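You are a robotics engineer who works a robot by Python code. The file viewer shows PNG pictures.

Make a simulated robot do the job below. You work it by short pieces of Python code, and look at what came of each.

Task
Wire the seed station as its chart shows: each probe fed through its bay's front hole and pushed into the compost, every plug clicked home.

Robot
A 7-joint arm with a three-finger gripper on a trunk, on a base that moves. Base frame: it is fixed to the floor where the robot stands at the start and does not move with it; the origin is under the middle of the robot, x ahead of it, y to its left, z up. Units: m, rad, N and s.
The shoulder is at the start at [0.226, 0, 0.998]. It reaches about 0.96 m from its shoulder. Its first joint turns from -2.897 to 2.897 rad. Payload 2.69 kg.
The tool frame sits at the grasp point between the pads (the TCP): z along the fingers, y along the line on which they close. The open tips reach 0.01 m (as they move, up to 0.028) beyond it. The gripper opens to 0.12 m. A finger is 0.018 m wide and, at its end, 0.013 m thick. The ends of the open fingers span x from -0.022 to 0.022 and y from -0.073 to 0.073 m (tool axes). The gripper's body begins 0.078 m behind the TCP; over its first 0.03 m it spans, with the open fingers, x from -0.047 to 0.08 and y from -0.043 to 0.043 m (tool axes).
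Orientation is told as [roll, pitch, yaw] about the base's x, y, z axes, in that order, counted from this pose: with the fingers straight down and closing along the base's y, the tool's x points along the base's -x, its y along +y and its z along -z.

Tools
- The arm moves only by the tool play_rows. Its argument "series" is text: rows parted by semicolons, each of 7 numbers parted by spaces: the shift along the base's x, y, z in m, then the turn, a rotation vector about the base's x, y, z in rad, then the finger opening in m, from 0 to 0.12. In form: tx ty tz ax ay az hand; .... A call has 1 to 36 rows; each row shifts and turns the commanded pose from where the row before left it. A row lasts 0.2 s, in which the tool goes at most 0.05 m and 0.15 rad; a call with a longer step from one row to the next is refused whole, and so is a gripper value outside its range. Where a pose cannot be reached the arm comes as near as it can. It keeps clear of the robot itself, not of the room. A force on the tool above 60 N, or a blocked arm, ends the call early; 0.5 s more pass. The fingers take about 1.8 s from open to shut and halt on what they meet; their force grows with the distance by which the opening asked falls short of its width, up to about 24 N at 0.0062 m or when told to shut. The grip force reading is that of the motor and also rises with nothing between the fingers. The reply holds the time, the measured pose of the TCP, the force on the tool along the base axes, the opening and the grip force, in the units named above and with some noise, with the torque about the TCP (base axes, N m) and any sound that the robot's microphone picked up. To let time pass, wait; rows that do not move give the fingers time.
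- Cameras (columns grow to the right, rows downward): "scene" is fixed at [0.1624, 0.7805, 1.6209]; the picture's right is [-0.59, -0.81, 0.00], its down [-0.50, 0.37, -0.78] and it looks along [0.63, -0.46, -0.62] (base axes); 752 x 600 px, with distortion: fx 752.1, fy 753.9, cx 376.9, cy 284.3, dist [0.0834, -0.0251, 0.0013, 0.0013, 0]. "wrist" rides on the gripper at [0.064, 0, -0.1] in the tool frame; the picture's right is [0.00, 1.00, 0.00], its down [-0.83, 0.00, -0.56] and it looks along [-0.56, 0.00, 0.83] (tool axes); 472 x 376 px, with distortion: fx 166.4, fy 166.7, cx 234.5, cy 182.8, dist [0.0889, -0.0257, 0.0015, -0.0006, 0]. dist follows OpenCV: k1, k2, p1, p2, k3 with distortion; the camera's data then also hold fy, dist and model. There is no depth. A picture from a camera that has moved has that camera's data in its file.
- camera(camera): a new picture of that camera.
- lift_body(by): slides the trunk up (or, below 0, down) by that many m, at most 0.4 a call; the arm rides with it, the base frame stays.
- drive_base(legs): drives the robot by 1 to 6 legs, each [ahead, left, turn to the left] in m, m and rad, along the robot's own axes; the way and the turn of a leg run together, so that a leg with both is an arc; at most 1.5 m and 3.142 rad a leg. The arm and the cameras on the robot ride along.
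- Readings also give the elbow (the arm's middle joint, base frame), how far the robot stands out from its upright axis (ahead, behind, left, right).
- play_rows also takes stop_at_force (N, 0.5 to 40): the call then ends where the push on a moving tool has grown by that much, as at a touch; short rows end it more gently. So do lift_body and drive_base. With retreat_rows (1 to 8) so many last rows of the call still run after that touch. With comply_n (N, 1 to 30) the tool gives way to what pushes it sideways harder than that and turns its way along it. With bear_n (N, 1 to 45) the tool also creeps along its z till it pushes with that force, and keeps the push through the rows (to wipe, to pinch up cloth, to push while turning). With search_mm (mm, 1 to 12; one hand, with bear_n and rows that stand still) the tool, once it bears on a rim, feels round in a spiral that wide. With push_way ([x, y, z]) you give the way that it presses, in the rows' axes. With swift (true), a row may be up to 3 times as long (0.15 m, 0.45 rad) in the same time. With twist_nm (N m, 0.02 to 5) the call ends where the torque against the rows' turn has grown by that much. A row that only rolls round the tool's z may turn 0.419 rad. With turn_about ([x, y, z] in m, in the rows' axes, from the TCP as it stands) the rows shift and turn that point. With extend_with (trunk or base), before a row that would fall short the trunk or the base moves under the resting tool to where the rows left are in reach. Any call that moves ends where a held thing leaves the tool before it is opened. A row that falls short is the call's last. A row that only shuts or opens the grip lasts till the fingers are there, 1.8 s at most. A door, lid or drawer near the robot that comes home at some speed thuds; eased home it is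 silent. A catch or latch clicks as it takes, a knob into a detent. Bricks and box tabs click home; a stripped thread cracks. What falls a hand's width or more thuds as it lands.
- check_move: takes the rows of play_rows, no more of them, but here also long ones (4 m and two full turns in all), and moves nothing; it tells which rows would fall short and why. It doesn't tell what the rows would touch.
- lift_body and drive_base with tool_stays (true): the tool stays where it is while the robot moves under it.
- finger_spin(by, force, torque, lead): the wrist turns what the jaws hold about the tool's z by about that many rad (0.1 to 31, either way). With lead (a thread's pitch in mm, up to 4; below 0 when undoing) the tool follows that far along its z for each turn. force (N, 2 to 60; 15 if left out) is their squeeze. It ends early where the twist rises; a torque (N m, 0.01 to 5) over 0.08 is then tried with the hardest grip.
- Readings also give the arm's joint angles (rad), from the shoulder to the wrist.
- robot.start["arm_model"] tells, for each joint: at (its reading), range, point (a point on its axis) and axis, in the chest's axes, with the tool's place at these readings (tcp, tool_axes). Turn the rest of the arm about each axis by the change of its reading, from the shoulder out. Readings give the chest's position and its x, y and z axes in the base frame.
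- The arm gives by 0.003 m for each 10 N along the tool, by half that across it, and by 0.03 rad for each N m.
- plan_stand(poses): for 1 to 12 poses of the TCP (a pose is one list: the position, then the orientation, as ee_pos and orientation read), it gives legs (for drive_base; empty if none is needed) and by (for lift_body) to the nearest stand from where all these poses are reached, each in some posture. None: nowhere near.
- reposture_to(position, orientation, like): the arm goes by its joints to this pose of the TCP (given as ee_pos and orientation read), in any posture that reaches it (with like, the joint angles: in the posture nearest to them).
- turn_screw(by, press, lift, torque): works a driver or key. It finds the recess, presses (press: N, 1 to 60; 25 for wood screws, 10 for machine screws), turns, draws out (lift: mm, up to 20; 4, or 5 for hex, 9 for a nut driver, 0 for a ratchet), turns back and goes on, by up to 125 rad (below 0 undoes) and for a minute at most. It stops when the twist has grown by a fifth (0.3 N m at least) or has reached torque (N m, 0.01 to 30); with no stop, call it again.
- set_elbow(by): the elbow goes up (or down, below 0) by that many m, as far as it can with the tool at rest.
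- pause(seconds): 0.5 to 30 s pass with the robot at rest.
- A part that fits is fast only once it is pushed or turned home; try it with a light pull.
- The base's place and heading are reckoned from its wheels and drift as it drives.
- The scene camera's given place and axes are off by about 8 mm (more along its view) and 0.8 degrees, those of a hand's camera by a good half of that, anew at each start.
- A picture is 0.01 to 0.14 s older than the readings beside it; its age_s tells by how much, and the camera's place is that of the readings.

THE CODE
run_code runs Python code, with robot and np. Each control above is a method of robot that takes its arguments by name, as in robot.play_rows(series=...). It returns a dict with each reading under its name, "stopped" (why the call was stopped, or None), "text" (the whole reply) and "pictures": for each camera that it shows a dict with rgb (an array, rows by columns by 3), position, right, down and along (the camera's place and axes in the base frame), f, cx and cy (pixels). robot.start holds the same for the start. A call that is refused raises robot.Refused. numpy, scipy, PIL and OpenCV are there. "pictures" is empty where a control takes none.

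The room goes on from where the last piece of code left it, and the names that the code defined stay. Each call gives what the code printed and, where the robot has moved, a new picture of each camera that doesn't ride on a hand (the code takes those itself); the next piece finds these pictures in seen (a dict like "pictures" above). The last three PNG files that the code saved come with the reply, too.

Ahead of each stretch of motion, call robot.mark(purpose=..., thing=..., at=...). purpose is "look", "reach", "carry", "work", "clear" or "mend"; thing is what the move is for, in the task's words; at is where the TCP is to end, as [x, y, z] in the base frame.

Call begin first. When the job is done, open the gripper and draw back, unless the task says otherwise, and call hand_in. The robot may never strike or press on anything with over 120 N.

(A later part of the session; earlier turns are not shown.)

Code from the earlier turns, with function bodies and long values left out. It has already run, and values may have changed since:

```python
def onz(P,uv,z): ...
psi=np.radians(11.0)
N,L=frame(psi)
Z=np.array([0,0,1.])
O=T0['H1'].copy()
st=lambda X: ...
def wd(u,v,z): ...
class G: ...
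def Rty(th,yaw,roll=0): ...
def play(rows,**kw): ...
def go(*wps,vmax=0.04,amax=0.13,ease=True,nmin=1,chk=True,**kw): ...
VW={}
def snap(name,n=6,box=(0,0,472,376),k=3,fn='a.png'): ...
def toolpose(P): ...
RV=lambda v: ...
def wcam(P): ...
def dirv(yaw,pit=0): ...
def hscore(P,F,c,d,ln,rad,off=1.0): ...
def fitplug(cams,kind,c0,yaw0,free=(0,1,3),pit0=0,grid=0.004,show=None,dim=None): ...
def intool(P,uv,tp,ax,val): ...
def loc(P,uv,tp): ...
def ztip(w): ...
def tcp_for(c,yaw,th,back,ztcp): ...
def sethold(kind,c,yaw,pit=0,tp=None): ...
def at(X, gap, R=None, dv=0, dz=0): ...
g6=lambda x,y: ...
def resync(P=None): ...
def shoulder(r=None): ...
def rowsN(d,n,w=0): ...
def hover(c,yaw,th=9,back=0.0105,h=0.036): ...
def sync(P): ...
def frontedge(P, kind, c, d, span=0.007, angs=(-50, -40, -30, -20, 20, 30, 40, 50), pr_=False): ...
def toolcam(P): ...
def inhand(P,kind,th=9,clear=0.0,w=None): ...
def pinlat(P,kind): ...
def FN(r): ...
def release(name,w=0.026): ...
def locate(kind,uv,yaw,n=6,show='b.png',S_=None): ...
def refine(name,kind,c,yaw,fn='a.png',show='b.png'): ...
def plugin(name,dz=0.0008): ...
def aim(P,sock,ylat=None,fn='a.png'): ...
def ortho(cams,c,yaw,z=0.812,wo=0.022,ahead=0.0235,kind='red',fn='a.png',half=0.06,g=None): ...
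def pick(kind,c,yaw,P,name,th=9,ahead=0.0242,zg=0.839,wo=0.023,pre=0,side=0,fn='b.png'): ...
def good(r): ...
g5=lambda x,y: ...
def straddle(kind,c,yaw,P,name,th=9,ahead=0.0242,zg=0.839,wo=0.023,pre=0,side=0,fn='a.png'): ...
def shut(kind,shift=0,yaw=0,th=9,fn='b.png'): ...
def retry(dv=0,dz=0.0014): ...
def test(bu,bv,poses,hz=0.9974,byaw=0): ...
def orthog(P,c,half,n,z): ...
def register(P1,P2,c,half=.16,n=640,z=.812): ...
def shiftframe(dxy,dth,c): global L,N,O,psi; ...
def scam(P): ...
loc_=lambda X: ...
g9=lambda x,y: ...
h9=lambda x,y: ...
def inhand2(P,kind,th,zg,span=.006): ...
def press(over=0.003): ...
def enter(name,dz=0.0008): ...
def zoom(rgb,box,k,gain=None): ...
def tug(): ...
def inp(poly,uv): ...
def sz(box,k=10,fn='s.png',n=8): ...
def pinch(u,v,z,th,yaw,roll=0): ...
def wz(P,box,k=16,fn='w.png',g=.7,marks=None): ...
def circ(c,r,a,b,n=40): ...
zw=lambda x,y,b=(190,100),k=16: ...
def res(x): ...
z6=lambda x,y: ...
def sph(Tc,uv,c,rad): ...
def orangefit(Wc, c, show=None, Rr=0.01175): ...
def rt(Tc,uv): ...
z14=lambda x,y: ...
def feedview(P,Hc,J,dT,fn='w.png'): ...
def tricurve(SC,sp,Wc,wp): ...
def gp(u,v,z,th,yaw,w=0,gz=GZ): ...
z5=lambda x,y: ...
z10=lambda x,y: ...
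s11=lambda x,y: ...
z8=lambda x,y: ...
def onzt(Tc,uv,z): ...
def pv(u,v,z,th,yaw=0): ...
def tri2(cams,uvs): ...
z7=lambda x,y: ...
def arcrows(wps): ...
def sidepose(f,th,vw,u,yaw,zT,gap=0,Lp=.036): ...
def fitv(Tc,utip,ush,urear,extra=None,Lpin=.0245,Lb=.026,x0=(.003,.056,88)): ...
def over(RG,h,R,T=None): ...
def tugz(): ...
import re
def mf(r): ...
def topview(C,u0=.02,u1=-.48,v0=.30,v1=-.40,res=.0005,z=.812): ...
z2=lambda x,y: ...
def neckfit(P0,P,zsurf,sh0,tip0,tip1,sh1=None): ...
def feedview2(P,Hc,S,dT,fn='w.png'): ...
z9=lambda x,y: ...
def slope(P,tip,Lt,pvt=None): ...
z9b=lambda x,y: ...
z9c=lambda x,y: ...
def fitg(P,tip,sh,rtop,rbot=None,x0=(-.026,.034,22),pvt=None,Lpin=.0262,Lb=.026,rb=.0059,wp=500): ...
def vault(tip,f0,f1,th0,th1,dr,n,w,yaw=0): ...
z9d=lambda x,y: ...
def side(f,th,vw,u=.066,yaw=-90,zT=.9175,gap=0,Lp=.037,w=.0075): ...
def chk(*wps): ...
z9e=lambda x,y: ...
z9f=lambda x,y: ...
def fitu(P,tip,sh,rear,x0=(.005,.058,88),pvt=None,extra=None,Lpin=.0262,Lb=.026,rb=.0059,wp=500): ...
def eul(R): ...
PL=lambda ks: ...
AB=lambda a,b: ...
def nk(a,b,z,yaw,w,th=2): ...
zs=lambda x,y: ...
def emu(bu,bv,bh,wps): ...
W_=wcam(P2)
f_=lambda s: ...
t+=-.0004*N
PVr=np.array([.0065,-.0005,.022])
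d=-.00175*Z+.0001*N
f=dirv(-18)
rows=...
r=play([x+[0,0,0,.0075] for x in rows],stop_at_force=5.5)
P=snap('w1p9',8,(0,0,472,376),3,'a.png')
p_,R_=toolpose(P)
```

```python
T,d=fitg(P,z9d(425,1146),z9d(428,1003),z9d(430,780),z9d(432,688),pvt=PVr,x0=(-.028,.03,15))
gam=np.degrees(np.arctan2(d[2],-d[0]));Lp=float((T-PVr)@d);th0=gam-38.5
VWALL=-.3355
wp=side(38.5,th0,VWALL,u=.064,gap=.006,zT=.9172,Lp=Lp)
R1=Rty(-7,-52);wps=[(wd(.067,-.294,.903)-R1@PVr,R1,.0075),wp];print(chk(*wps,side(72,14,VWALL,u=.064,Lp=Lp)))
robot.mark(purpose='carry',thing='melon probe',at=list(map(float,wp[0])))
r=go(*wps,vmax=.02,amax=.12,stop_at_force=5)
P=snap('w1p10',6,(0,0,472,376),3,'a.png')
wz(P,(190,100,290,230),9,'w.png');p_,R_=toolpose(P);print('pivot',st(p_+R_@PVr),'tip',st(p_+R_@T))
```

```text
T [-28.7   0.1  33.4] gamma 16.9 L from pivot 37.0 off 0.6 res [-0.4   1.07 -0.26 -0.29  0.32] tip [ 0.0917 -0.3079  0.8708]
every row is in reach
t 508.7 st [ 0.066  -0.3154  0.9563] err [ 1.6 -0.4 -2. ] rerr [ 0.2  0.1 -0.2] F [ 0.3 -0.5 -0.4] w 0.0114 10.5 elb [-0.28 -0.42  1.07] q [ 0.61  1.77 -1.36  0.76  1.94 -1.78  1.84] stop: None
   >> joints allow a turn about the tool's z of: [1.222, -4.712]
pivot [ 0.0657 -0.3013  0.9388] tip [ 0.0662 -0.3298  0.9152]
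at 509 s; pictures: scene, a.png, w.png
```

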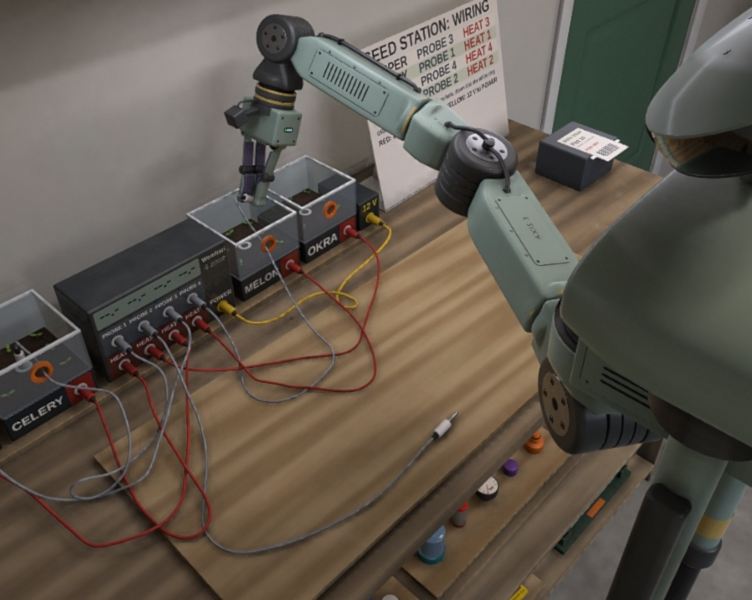

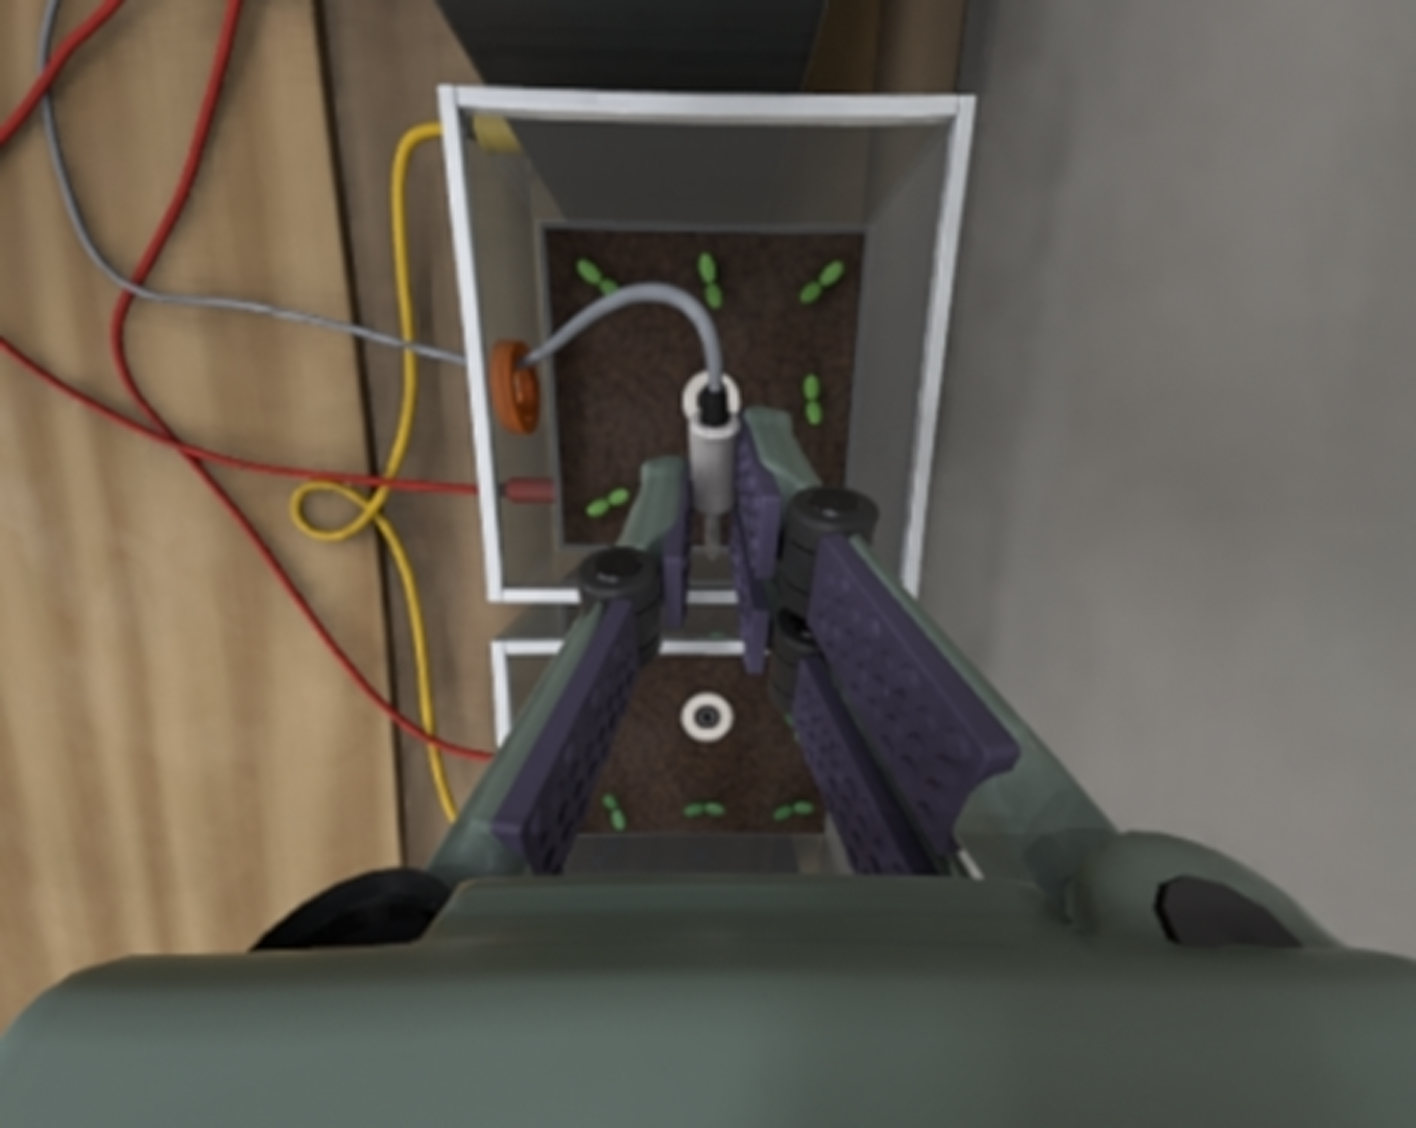

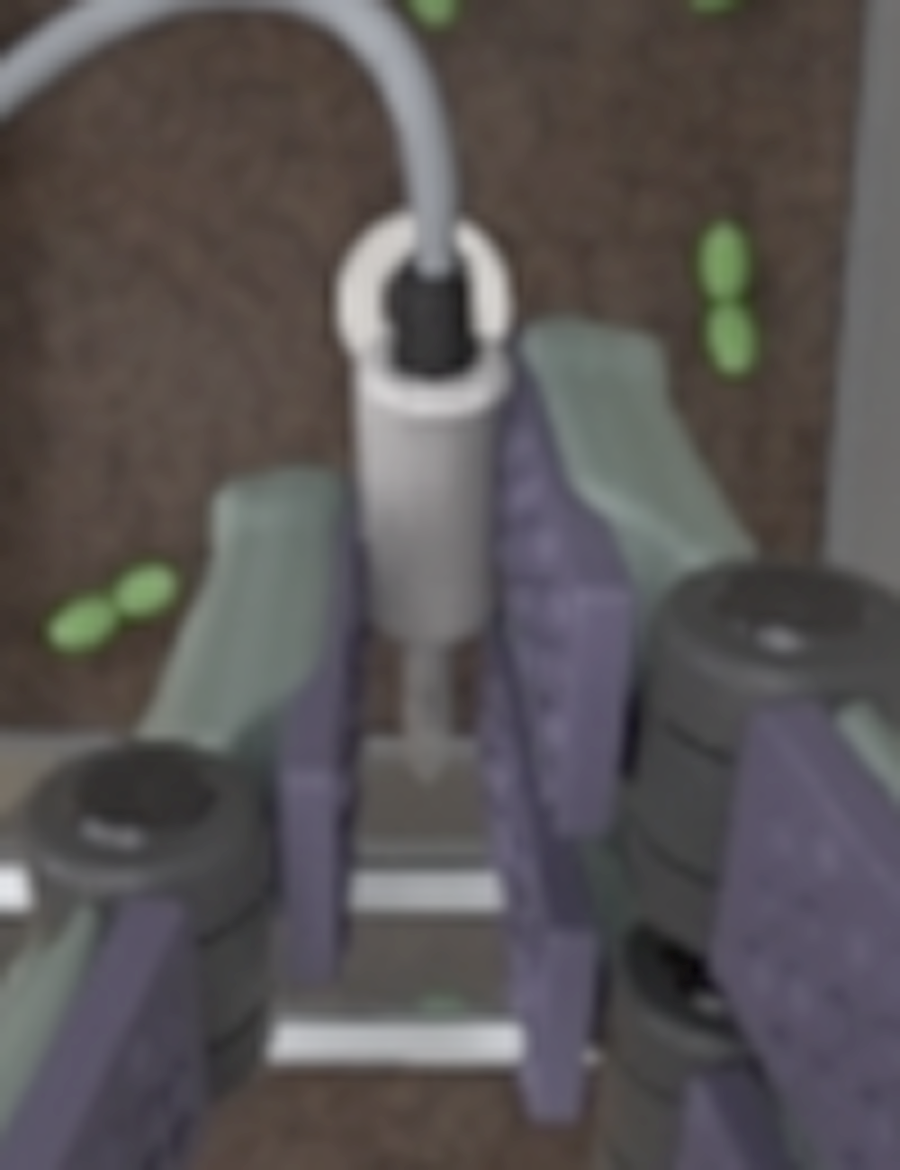

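```python
F_=wcam(P);vwall=st(onz(F_,z9e(430,872),.9265))[1];RGm=st(onz(F_,z9e(424,300),.8618));print(vwall,RGm,st(onz(F_,(707/3-.5,717/3-.5),.8618)))
def upright(vwall,u,th0,Lp,th1=11,dz=0):
    vt=vwall+.0004;vw=vt-.0015
    wps=[side(38.5,th0,vt,u=u,zT=.9178+dz,Lp=Lp,gap=g_) for g_ in (.003,.001,0)]
    for s in np.linspace(0,1,13)[1:]:
        wps.append(side(38.5+33.5*s**1.15,th0+(th1-th0)*s,vw+.0015*max(0,1-4*s),u=u,zT=.9178+dz-.0015*s,Lp=Lp))
    return wps
wps=upright(vwall,.064,th0,Lp,dz=.0005)
robot.mark(purpose='work',thing='melon probe',at=list(map(float,wps[-1][0])))
r=play(np.r_[arcrows(wps),[[0,0,0,0,0,0,.0075]]*1],stop_at_force=10)
P=snap('w1p11',6,(0,0,472,376),3,'a.png')
wz(P,(222,135,255,195),18,'w.png',g=.6);p_,R_=toolpose(P);print('pivot',st(p_+R_@PVr));S_=sz((215,150,315,260),9,'s.png')
```

```text
-0.3363101554386246 [ 0.067  -0.2764  0.8618] [ 0.066  -0.4143  0.8618]
t 512.0 st [ 0.0647 -0.3278  0.9727] err [ 0.1  0.4 -2.1] rerr [ 0.1  0.1 -0.2] F [-0.   1.4 -0.5] w 0.0112 10.6 elb [-0.27 -0.38  1.12] q [ 0.49  1.92 -1.6   0.84  1.67 -1.84  1.9 ] stop: None
   >> joints allow a turn about the tool's z of: [1.047, -4.887]
pivot [ 0.0648 -0.3249  0.9502]
at 512 s; pictures: scene, a.png, w.png, s.png
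```

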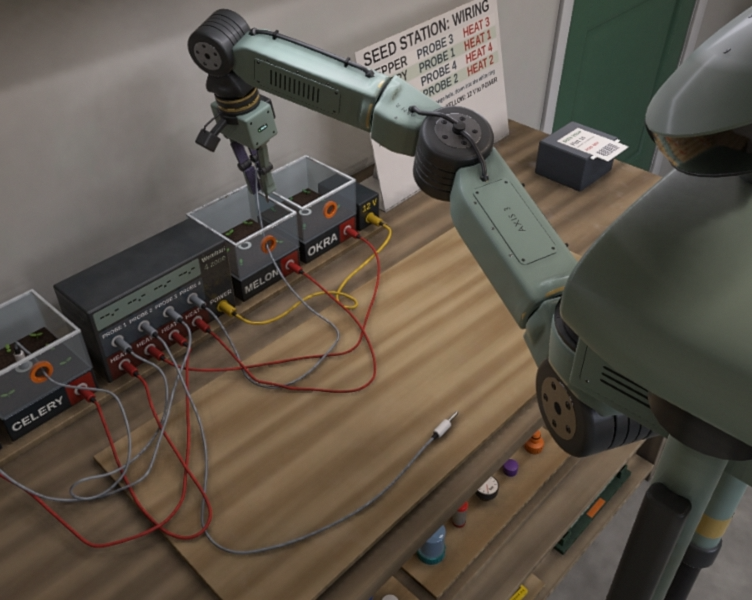

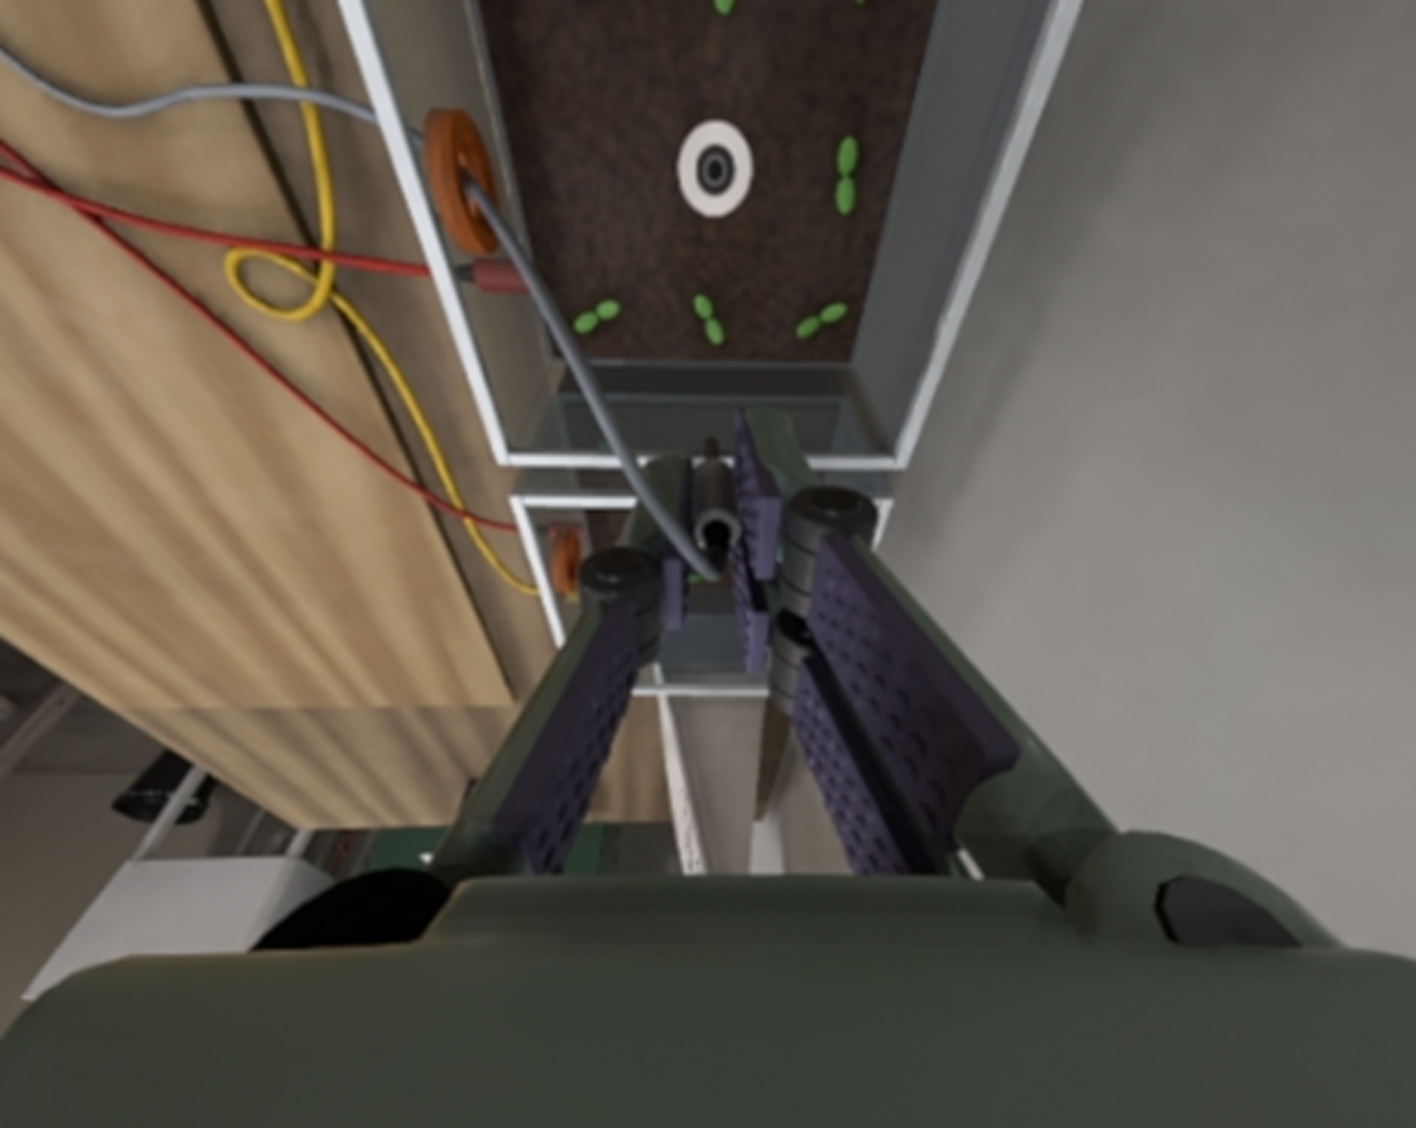

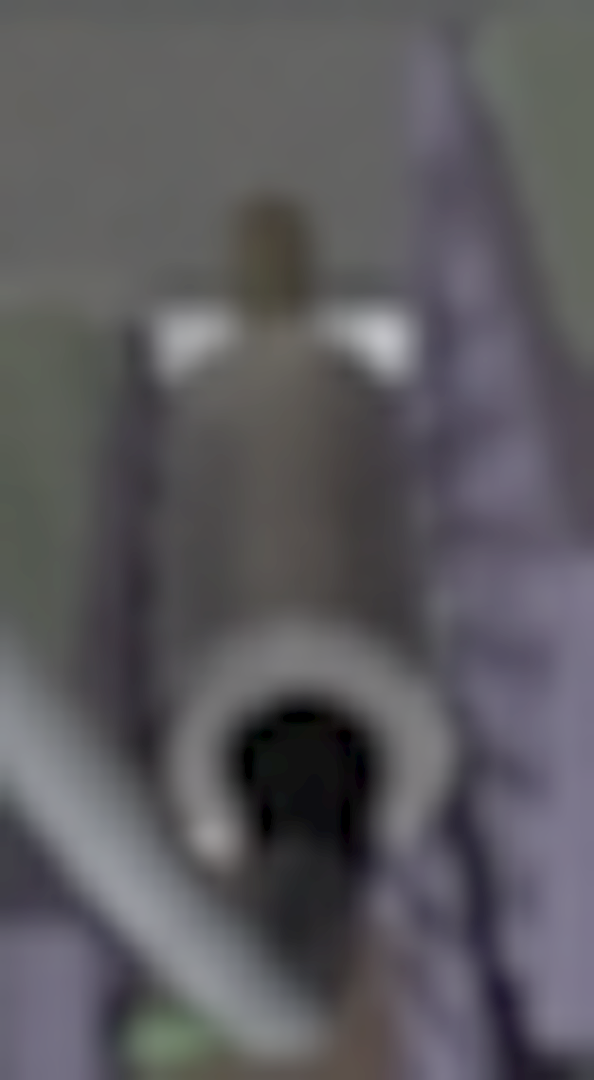

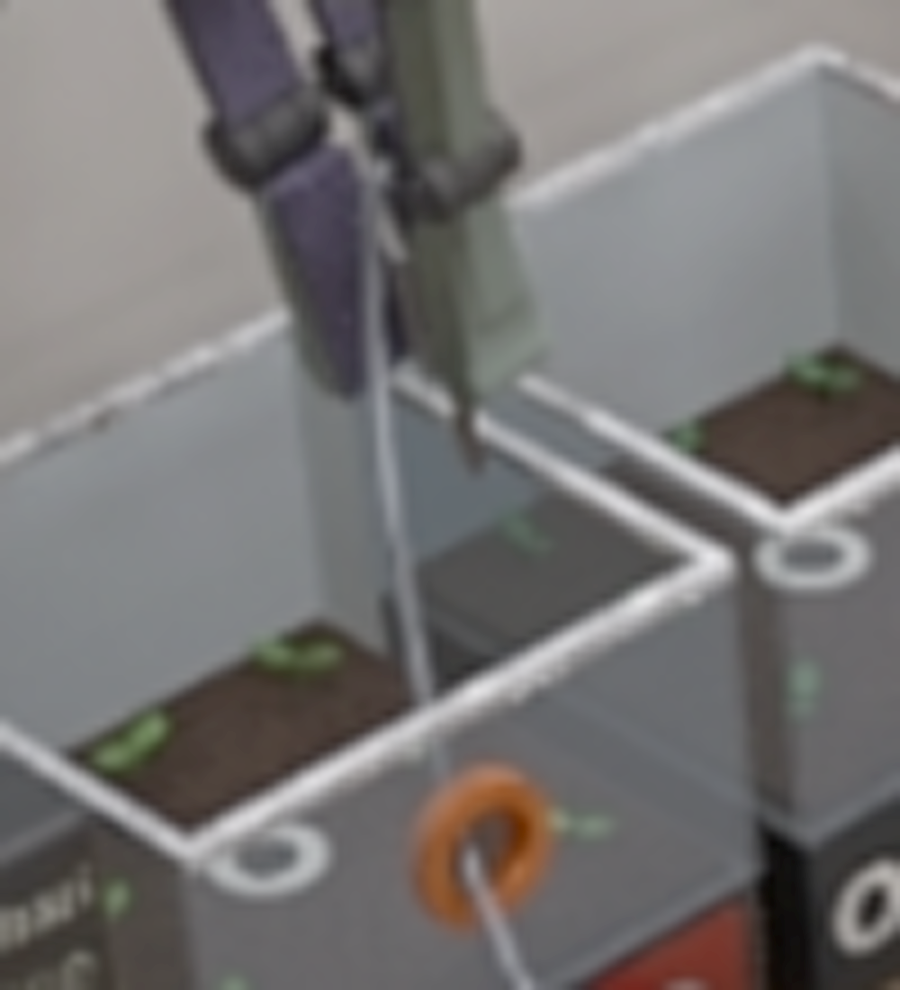

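```python
z18=lambda x,y:zw(x,y,(222,135),18)
a=(z18(273,190),z18(280,322),z18(302,622))
W_=wcam(P);SC=scam(S_);Xt=tri2([W_,SC],[a[0],zw(478,470,(215,150),9)]);print('tri',st(Xt),(R_.T@(Xt-p_)*1e3).round(1))
fitu(P,*a,pvt=PVr)
T,d=fitu(P,*a,extra=lambda X:[700*((X-O)@L-(vwall+.001))])
print('ring',st(onz(W_,(715/3-.5,169/3-.5),.8618)),'wall',st(onz(W_,(600/3-.5,455/3-.5),.9265)))
```

```text
tri [ 0.0648 -0.3331  0.9205] [ 4.1 -0.4 52.7]
T [ 6.9 -0.4 46.7] gamma 91.7 L from pivot 24.7 off 0.3 res [ 0.35 -0.69  0.3   0.17] tip [ 0.0648 -0.3292  0.9258]
T [ 2.8 -0.1 58. ] gamma 93.8 L from pivot 35.7 off 6.1 res [ 0.13 -0.28  0.13 -0.04] tip [ 0.0651 -0.3354  0.9155]
ring [ 0.0658 -0.2759  0.8618] wall [ 0.0308 -0.3352  0.9265]
at 512 s; pictures: none, as the robot has not moved
```

```python
G.T=np.array([.0035,-.0002,.0558]);RG=np.array([.0662,-.2764,.8618])
R=Rty(3,-90);wp=over(RG,.014,R)
robot.mark(purpose='carry',thing='melon probe',at=list(map(float,wp[0])))
R1=Rty(9,-90)
go((wd(.0655,-.318,.914)-R1@G.T,R1,.006),(wp[0],R,.004),vmax=.018,amax=.1,stop_at_force=6)
P=snap('w1p12',6,(0,0,472,376),3,'a.png')
wz(P,(215,125,265,195),16,'w.png',g=.55);p_,R_=toolpose(P);print('tip',st(p_+R_@G.T))
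```

```text
t 515.4 st [ 0.0666 -0.2695  0.9313] err [ 0.3  1.4 -0.4] rerr [ 0.1 -0.2  0. ] F [-1.  -0.2  0.8] w 0.0112 23.8 elb [-0.27 -0.38  1.1 ] q [ 0.49  1.85 -1.56  0.93  1.74 -1.76  2.02] stop: None
   >> joints allow a turn about the tool's z of: [1.047, -4.887]
tip [ 0.0664 -0.2689  0.8744]
at 515 s; pictures: scene, a.png, w.png
```

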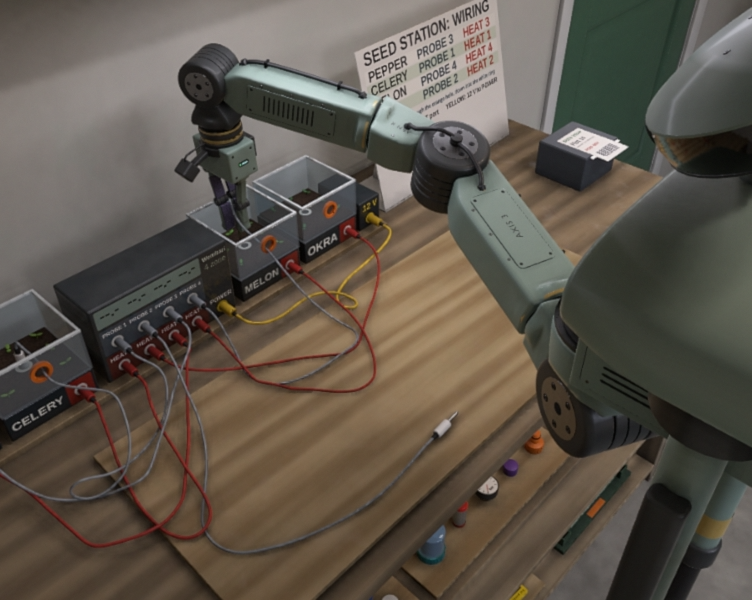

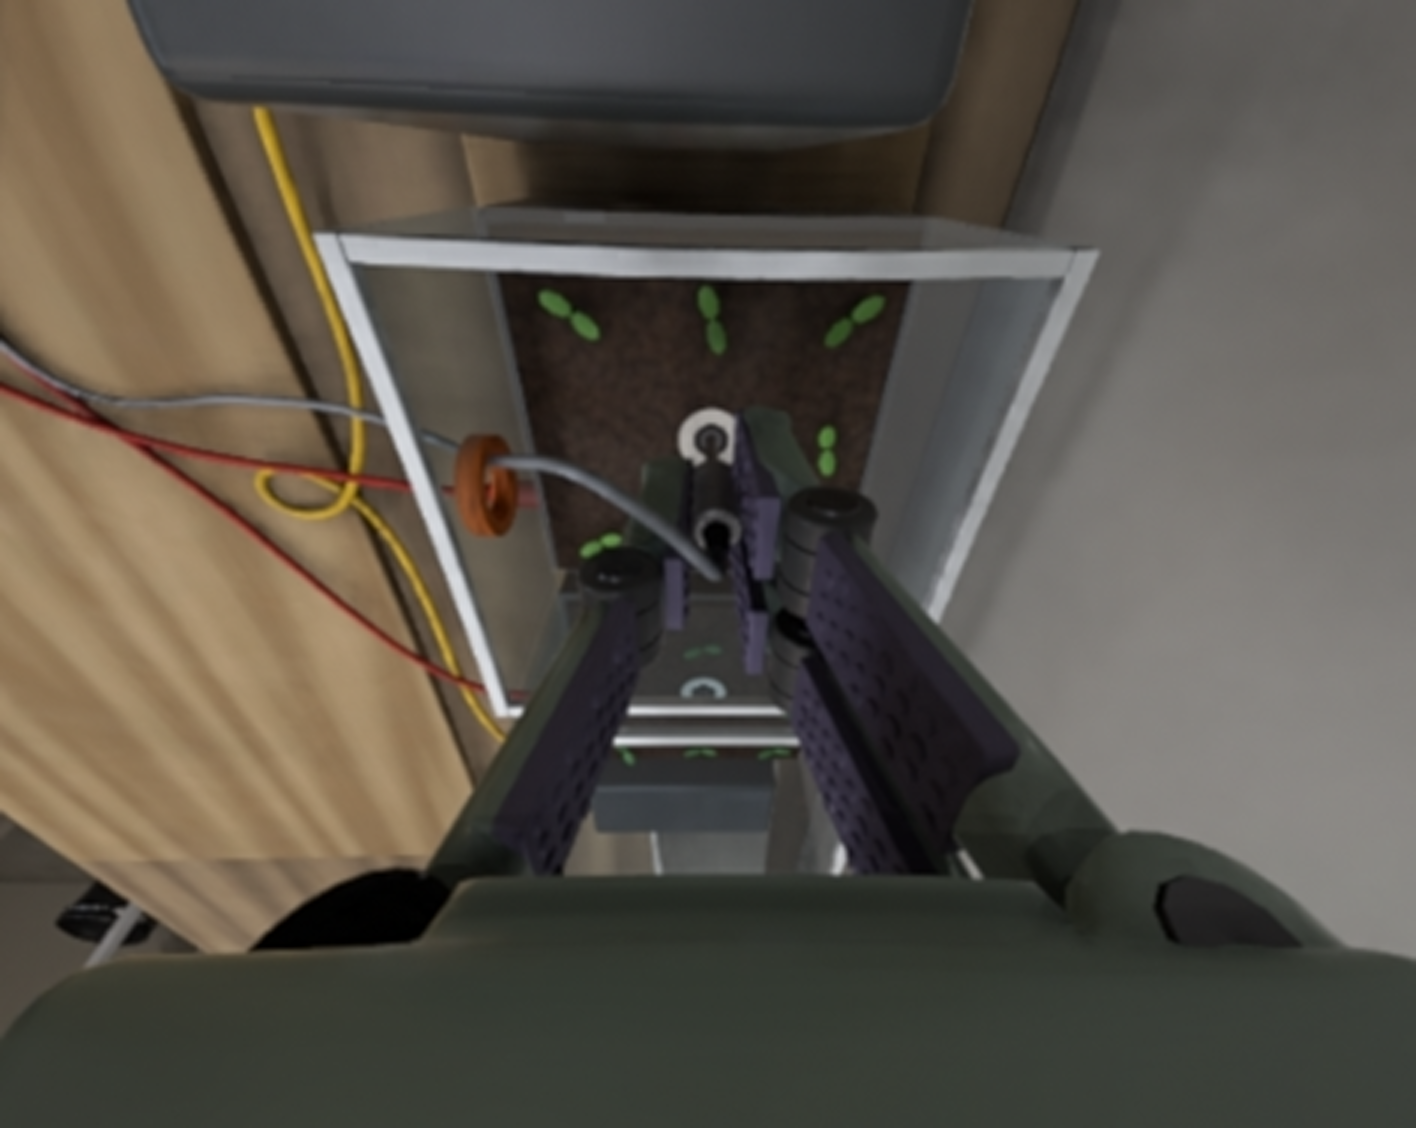

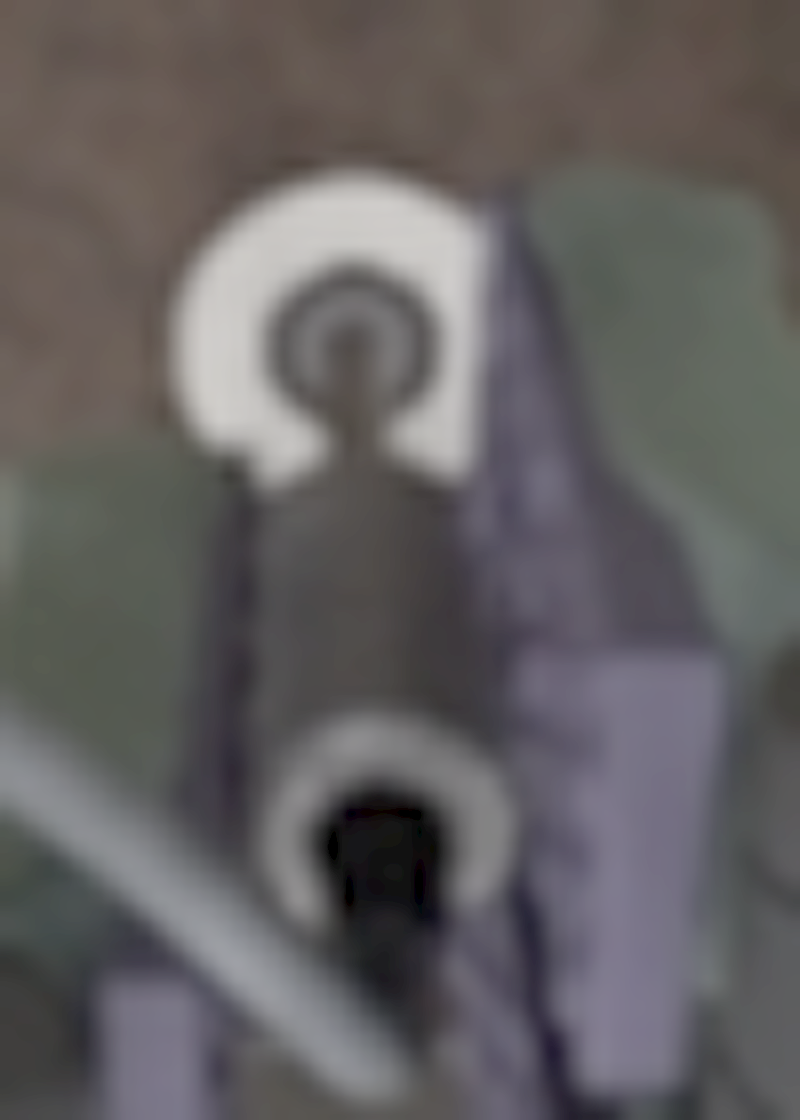

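```python
z16=lambda x,y:zw(x,y,(215,125),16)
W_=wcam(P);e=onz(W_,z16(355,350),.8618)-onz(W_,z16(355,333),.8618);print('corr',e@N,e@L,'ring',st(onz(W_,z16(355,350),.8618)))
rd=G.R@(G.T-G.mp);rd/=np.linalg.norm(rd)
robot.mark(purpose='work',thing='melon probe',at=list(map(float,wd(.0662,-.277,.892))))
rows=[list(e*.6+rd*.003)+[0,0,0,.004],list(e*.4+rd*.004)+[0,0,0,.004]]+[list(rd*.003)+[0,0,0,.004]]*2+[list(rd*.001-.001*Z)+[0,0,0,.004]]*2+[list(-.002*Z)+[0,0,0,0]]*3
r=play(rows,stop_at_force=4);print(r['moment'])
P=snap('w1p13',6,(0,0,472,376),3,None)
wz(P,(215,125,265,195),16,'w.png',g=.55);p_,R_=toolpose(P);print('tip',st(p_+R_@G.T))
```

```text
corr 2.5760949199920667e-05 -0.0011693645309674918 ring [ 0.0669 -0.2756  0.8618]
t 517.5 st [ 0.0678 -0.2779  0.9085] err [ 1.4  0.4 -1.5] rerr [ 0.2 -0.3  0.1] F [ 1.   1.1 -1.1] w 0.0112 24.2 elb [-0.27 -0.39  1.09] q [ 0.52  1.82 -1.56  0.96  1.72 -1.74  2.02] stop: None
   >> joints allow a turn about the tool's z of: [1.047, -4.887]
[0.05, 0.0, 0.05]
tip [ 0.0678 -0.2773  0.853 ]
at 518 s; pictures: scene, w.png
```

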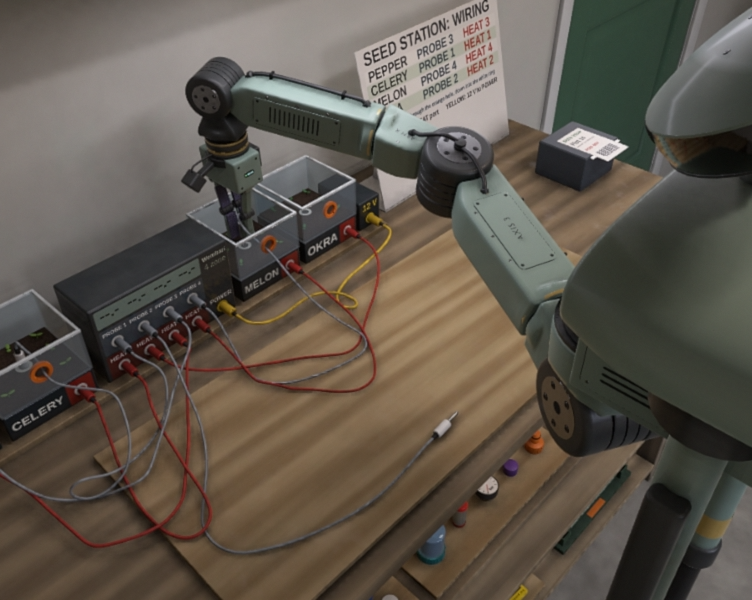

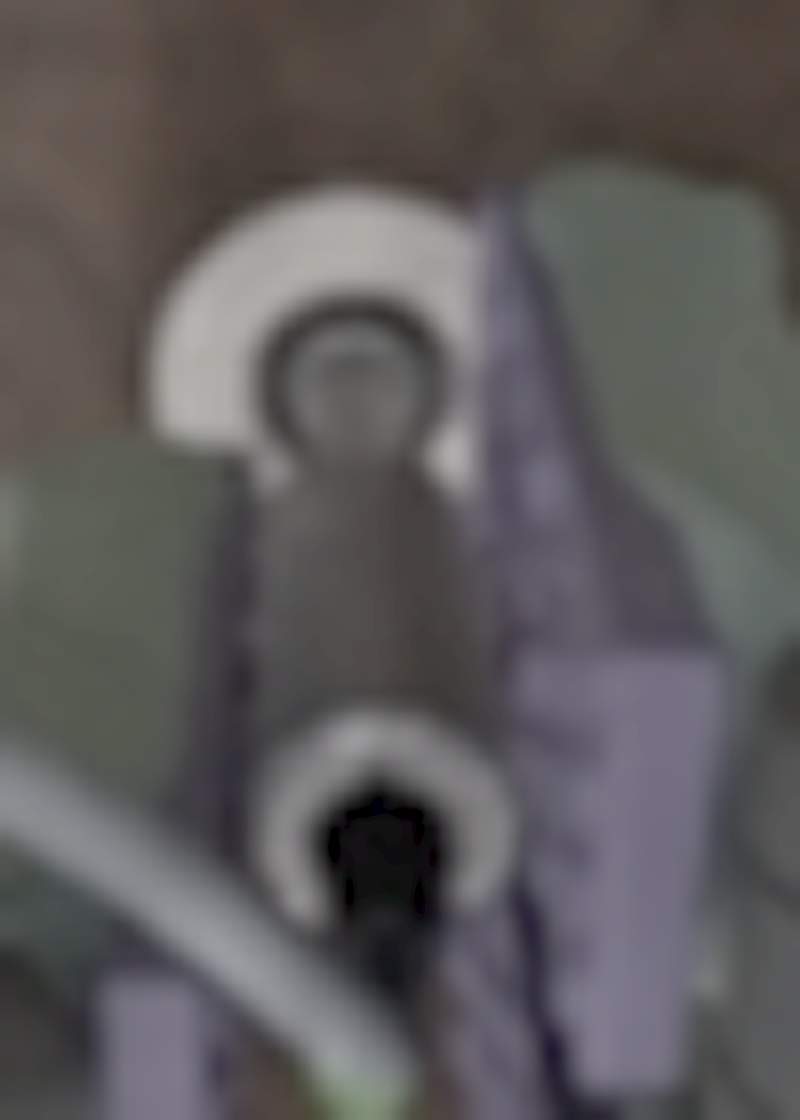

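```python
rows=[list(-.003*Z+.0002*L)+[0,0,0,0]]*4+[list(-.0015*Z)+[0,0,0,0]]*7
r=play(rows,stop_at_force=11);print(r['moment'])
P=snap('w1p14',6,(0,0,472,376),3,None)
wz(P,(215,125,265,195),16,'w.png',g=.55);p_,R_=toolpose(P);print('tip',st(p_+R_@G.T))
```

```text
t 520.0 st [ 0.0678 -0.2764  0.8916] err [1.2 1.1 4.1] rerr [-0.2 -0.   0.1] F [-2.1 -0.8  6.6] w 0.0112 23.5 elb [-0.27 -0.39  1.08] q [ 0.52  1.8  -1.59  0.98  1.73 -1.71  2.03] stop: None
   >> joints allow a turn about the tool's z of: [0.873, -4.887]
   >> heard: snap
[0.01, 0.05, 0.0]
tip [ 0.0671 -0.2763  0.8351]
at 520 s; pictures: scene, w.png
```

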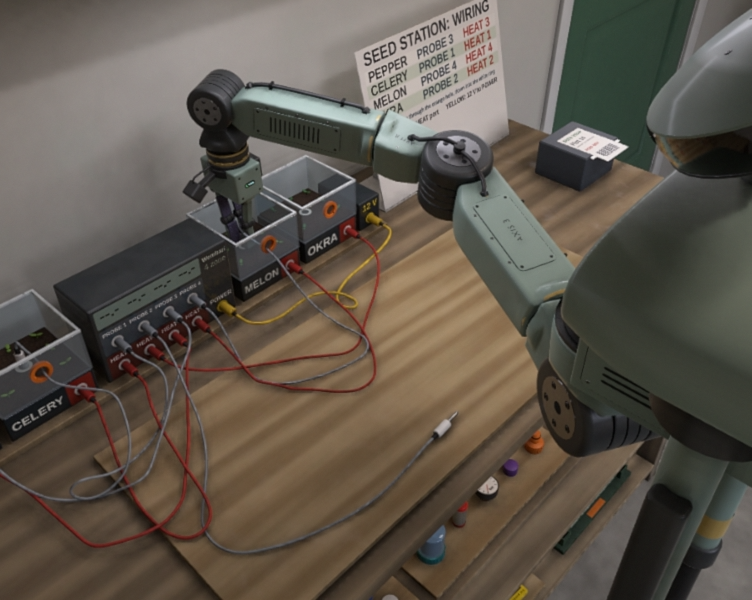

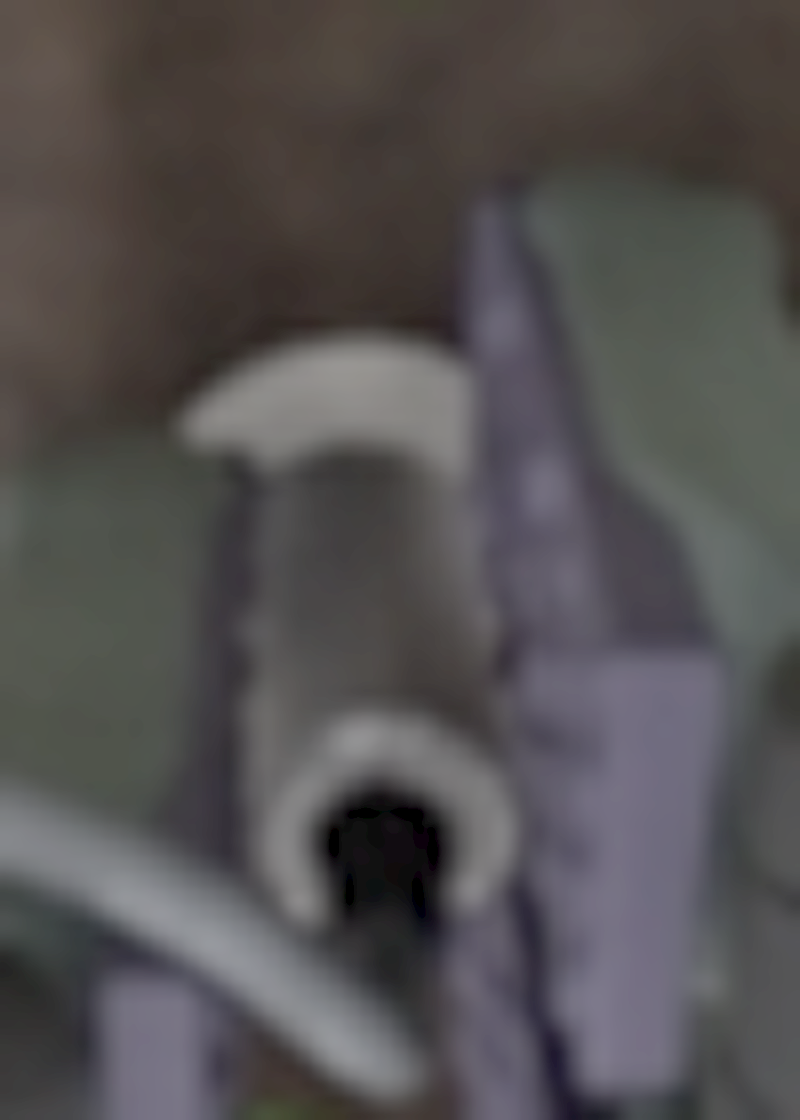

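```python
robot.mark(purpose='clear',thing='melon probe',at=list(map(float,wd(.04,-.28,.995))))
play([list(.003*Z)+[0,0,0,.026]])
wps=[(wd(.067,-.282,.925),G.R,.028),(wd(.065,-.282,.975),G.R,.028),(wd(0,-.265,1.0),Rty(2,-80),.024),(wd(-.25,-.20,.95),Rty(2,-70),.016)]
print(chk(*wps))
go(*wps,vmax=.04,amax=.14)
P=snap('w4o',6,(0,0,472,376),3,'a.png')
S_=sz((215,170,315,290),8,'s.png');c,yw=locate('white',(443,428),-80,S_=S_);print(st(c),yw)
```

```text
t 520.8 st [ 0.0675 -0.2773  0.8909] err [1.  0.2 0.4] rerr [ 0.  -0.1  0.1] F [ 0.1 -0.1  3.2] w 0.0261 0.0 elb [-0.27 -0.39  1.08] q [ 0.52  1.8  -1.59  0.98  1.73 -1.71  2.03] stop: None
   >> joints allow a turn about the tool's z of: [0.873, -4.887]
every row is in reach
t 523.8 st [-0.2476 -0.2     0.9487] err [ 2.4  0.5 -1.3] rerr [-0.1 -0.1 -0.1] F [ 0.1 -0.3 -0.3] w 0.0167 0.0 elb [-0.39 -0.52  1.14] q [ 1.04  1.94 -1.18  2.2   2.07 -1.68  2.47] stop: None
   >> joints allow a turn about the tool's z of: [0.524, -5.585]
fit white [-400.  -229.9  815.1  -84.6    0.    25.     5.6] score 51.4
[-0.4    -0.2299  0.8151] -84.5813504224873
at 524 s; pictures: scene, a.png, s.png, b.png
```

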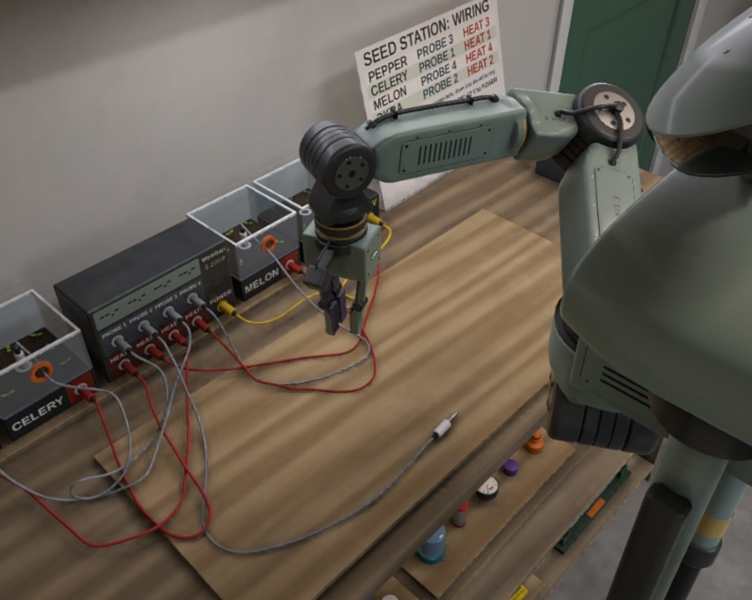

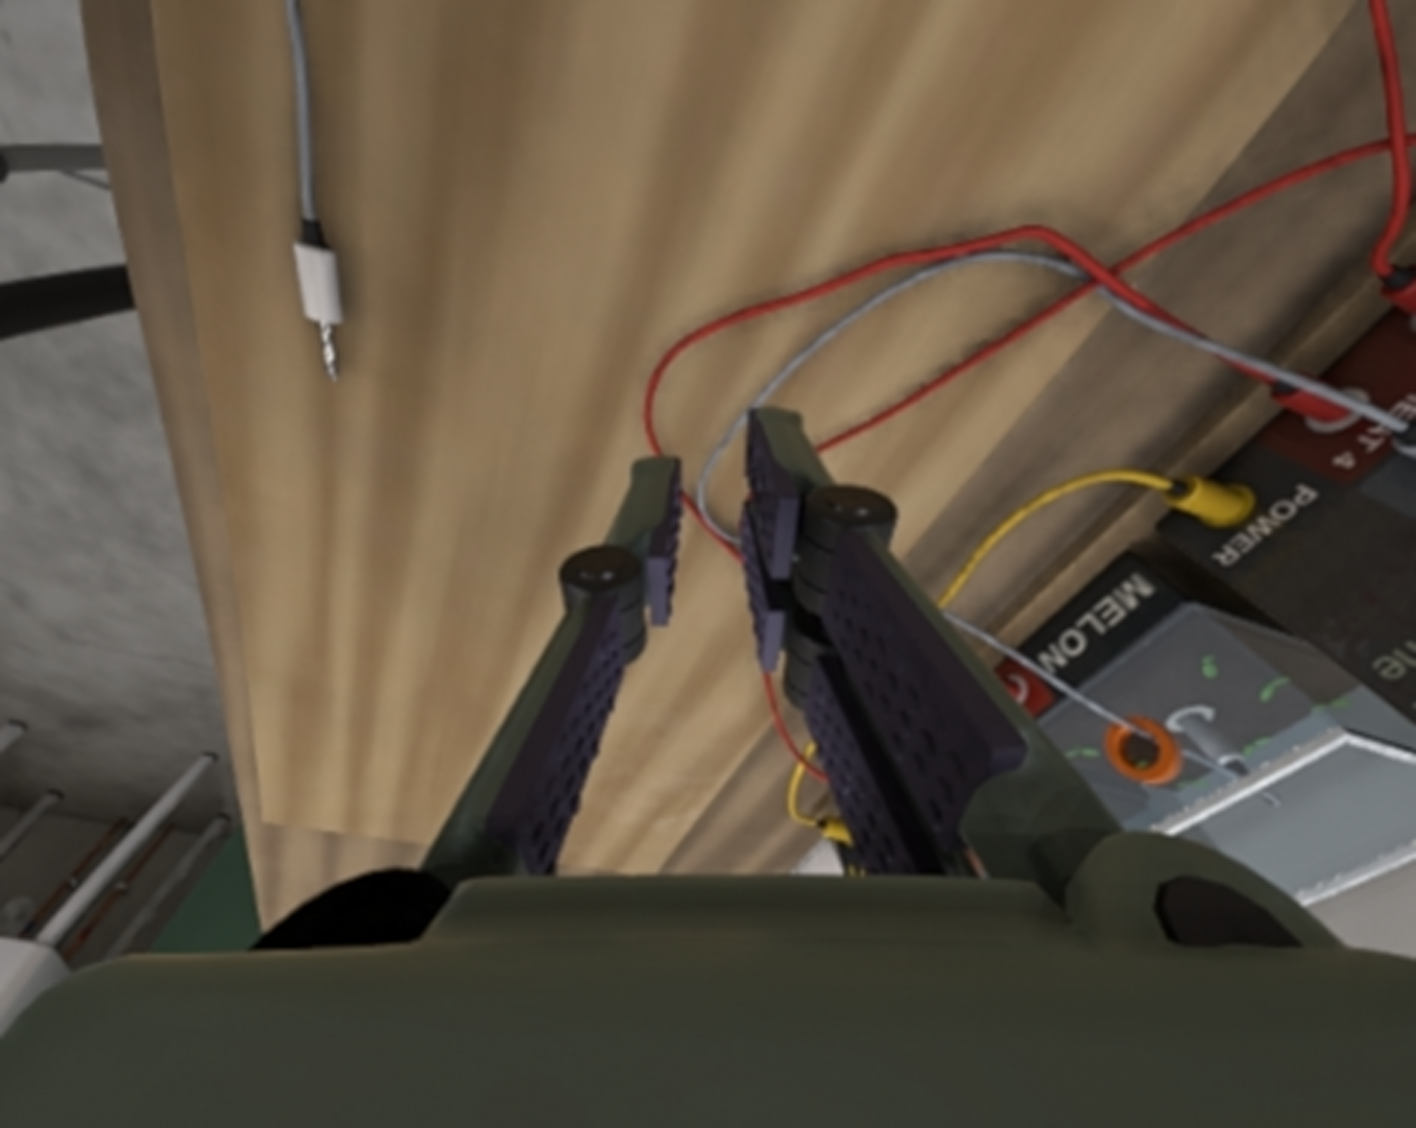

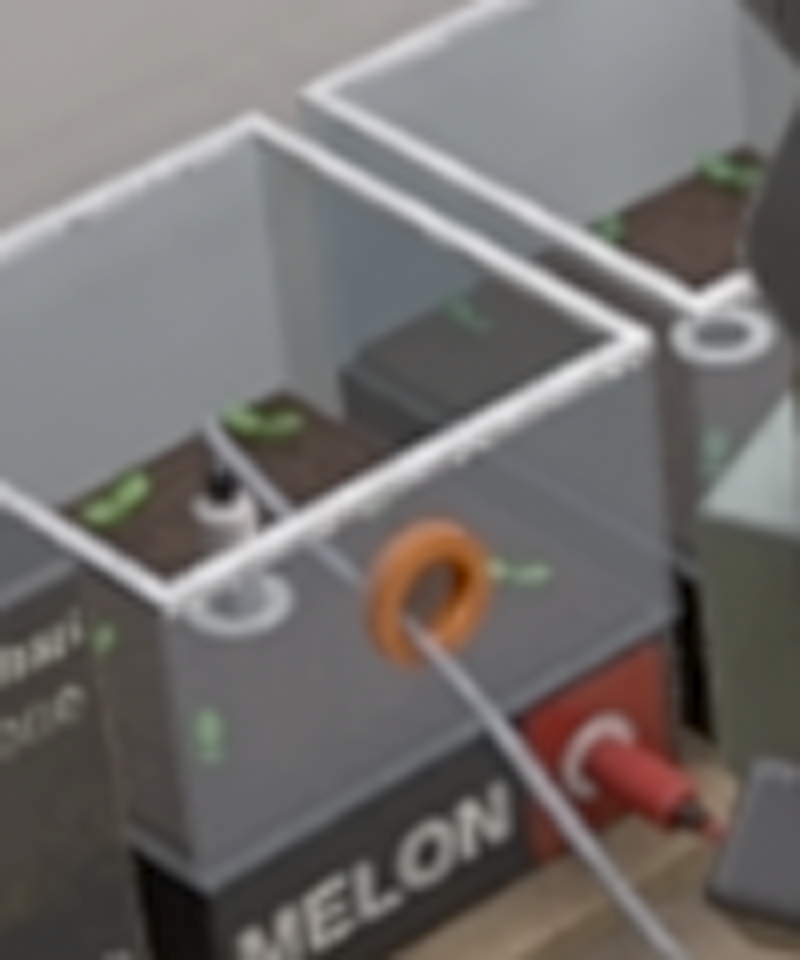

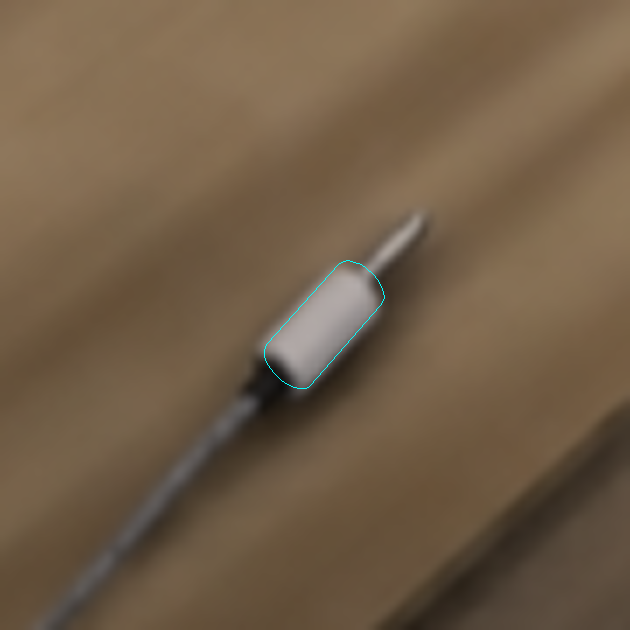

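```python
c,yw,pt,x=fitplug([wcam(P)],'white',c,yw,show=None,grid=.004)
cur=[float(x) for x in re.search(r'robot x, y, heading: \[([^\]]*)\]',G.r['text']).group(1).split(',')];b0=st(np.array([cur[0],cur[1],0]));print(b0,cur[2]-psi)
d=dirv(yw);l=np.cross(Z,d);g=c-d*(.013+.0265);print(st(g))
w4p=[nk(0,0,.87,yw,.014),nk(0,0,.836,yw,.012)]
for b in [(-.88,b0[1],0),(-.895,b0[1],0),(-.91,b0[1],0),(-.925,b0[1],0),(-.91,-.22,0)]: print(b,emu(*b,w4p)[:150])
```

```text
fit white [-401.2 -226.2  815.1  -86.5    0.    25.     5.6] score 58.8
[-0.8132 -0.249   0.    ] 0.0026115811770012487
[-0.4036 -0.1867  0.8151]
(-0.88, np.float64(-0.24900424457824977), 0) every row is in reach
(-0.895, np.float64(-0.24900424457824977), 0) every row is in reach
(-0.91, np.float64(-0.24900424457824977), 0) every row is in reach
(-0.925, np.float64(-0.24900424457824977), 0) every row is in reach
(-0.91, -0.22, 0) every row is in reach
at 524 s; pictures: scene
```

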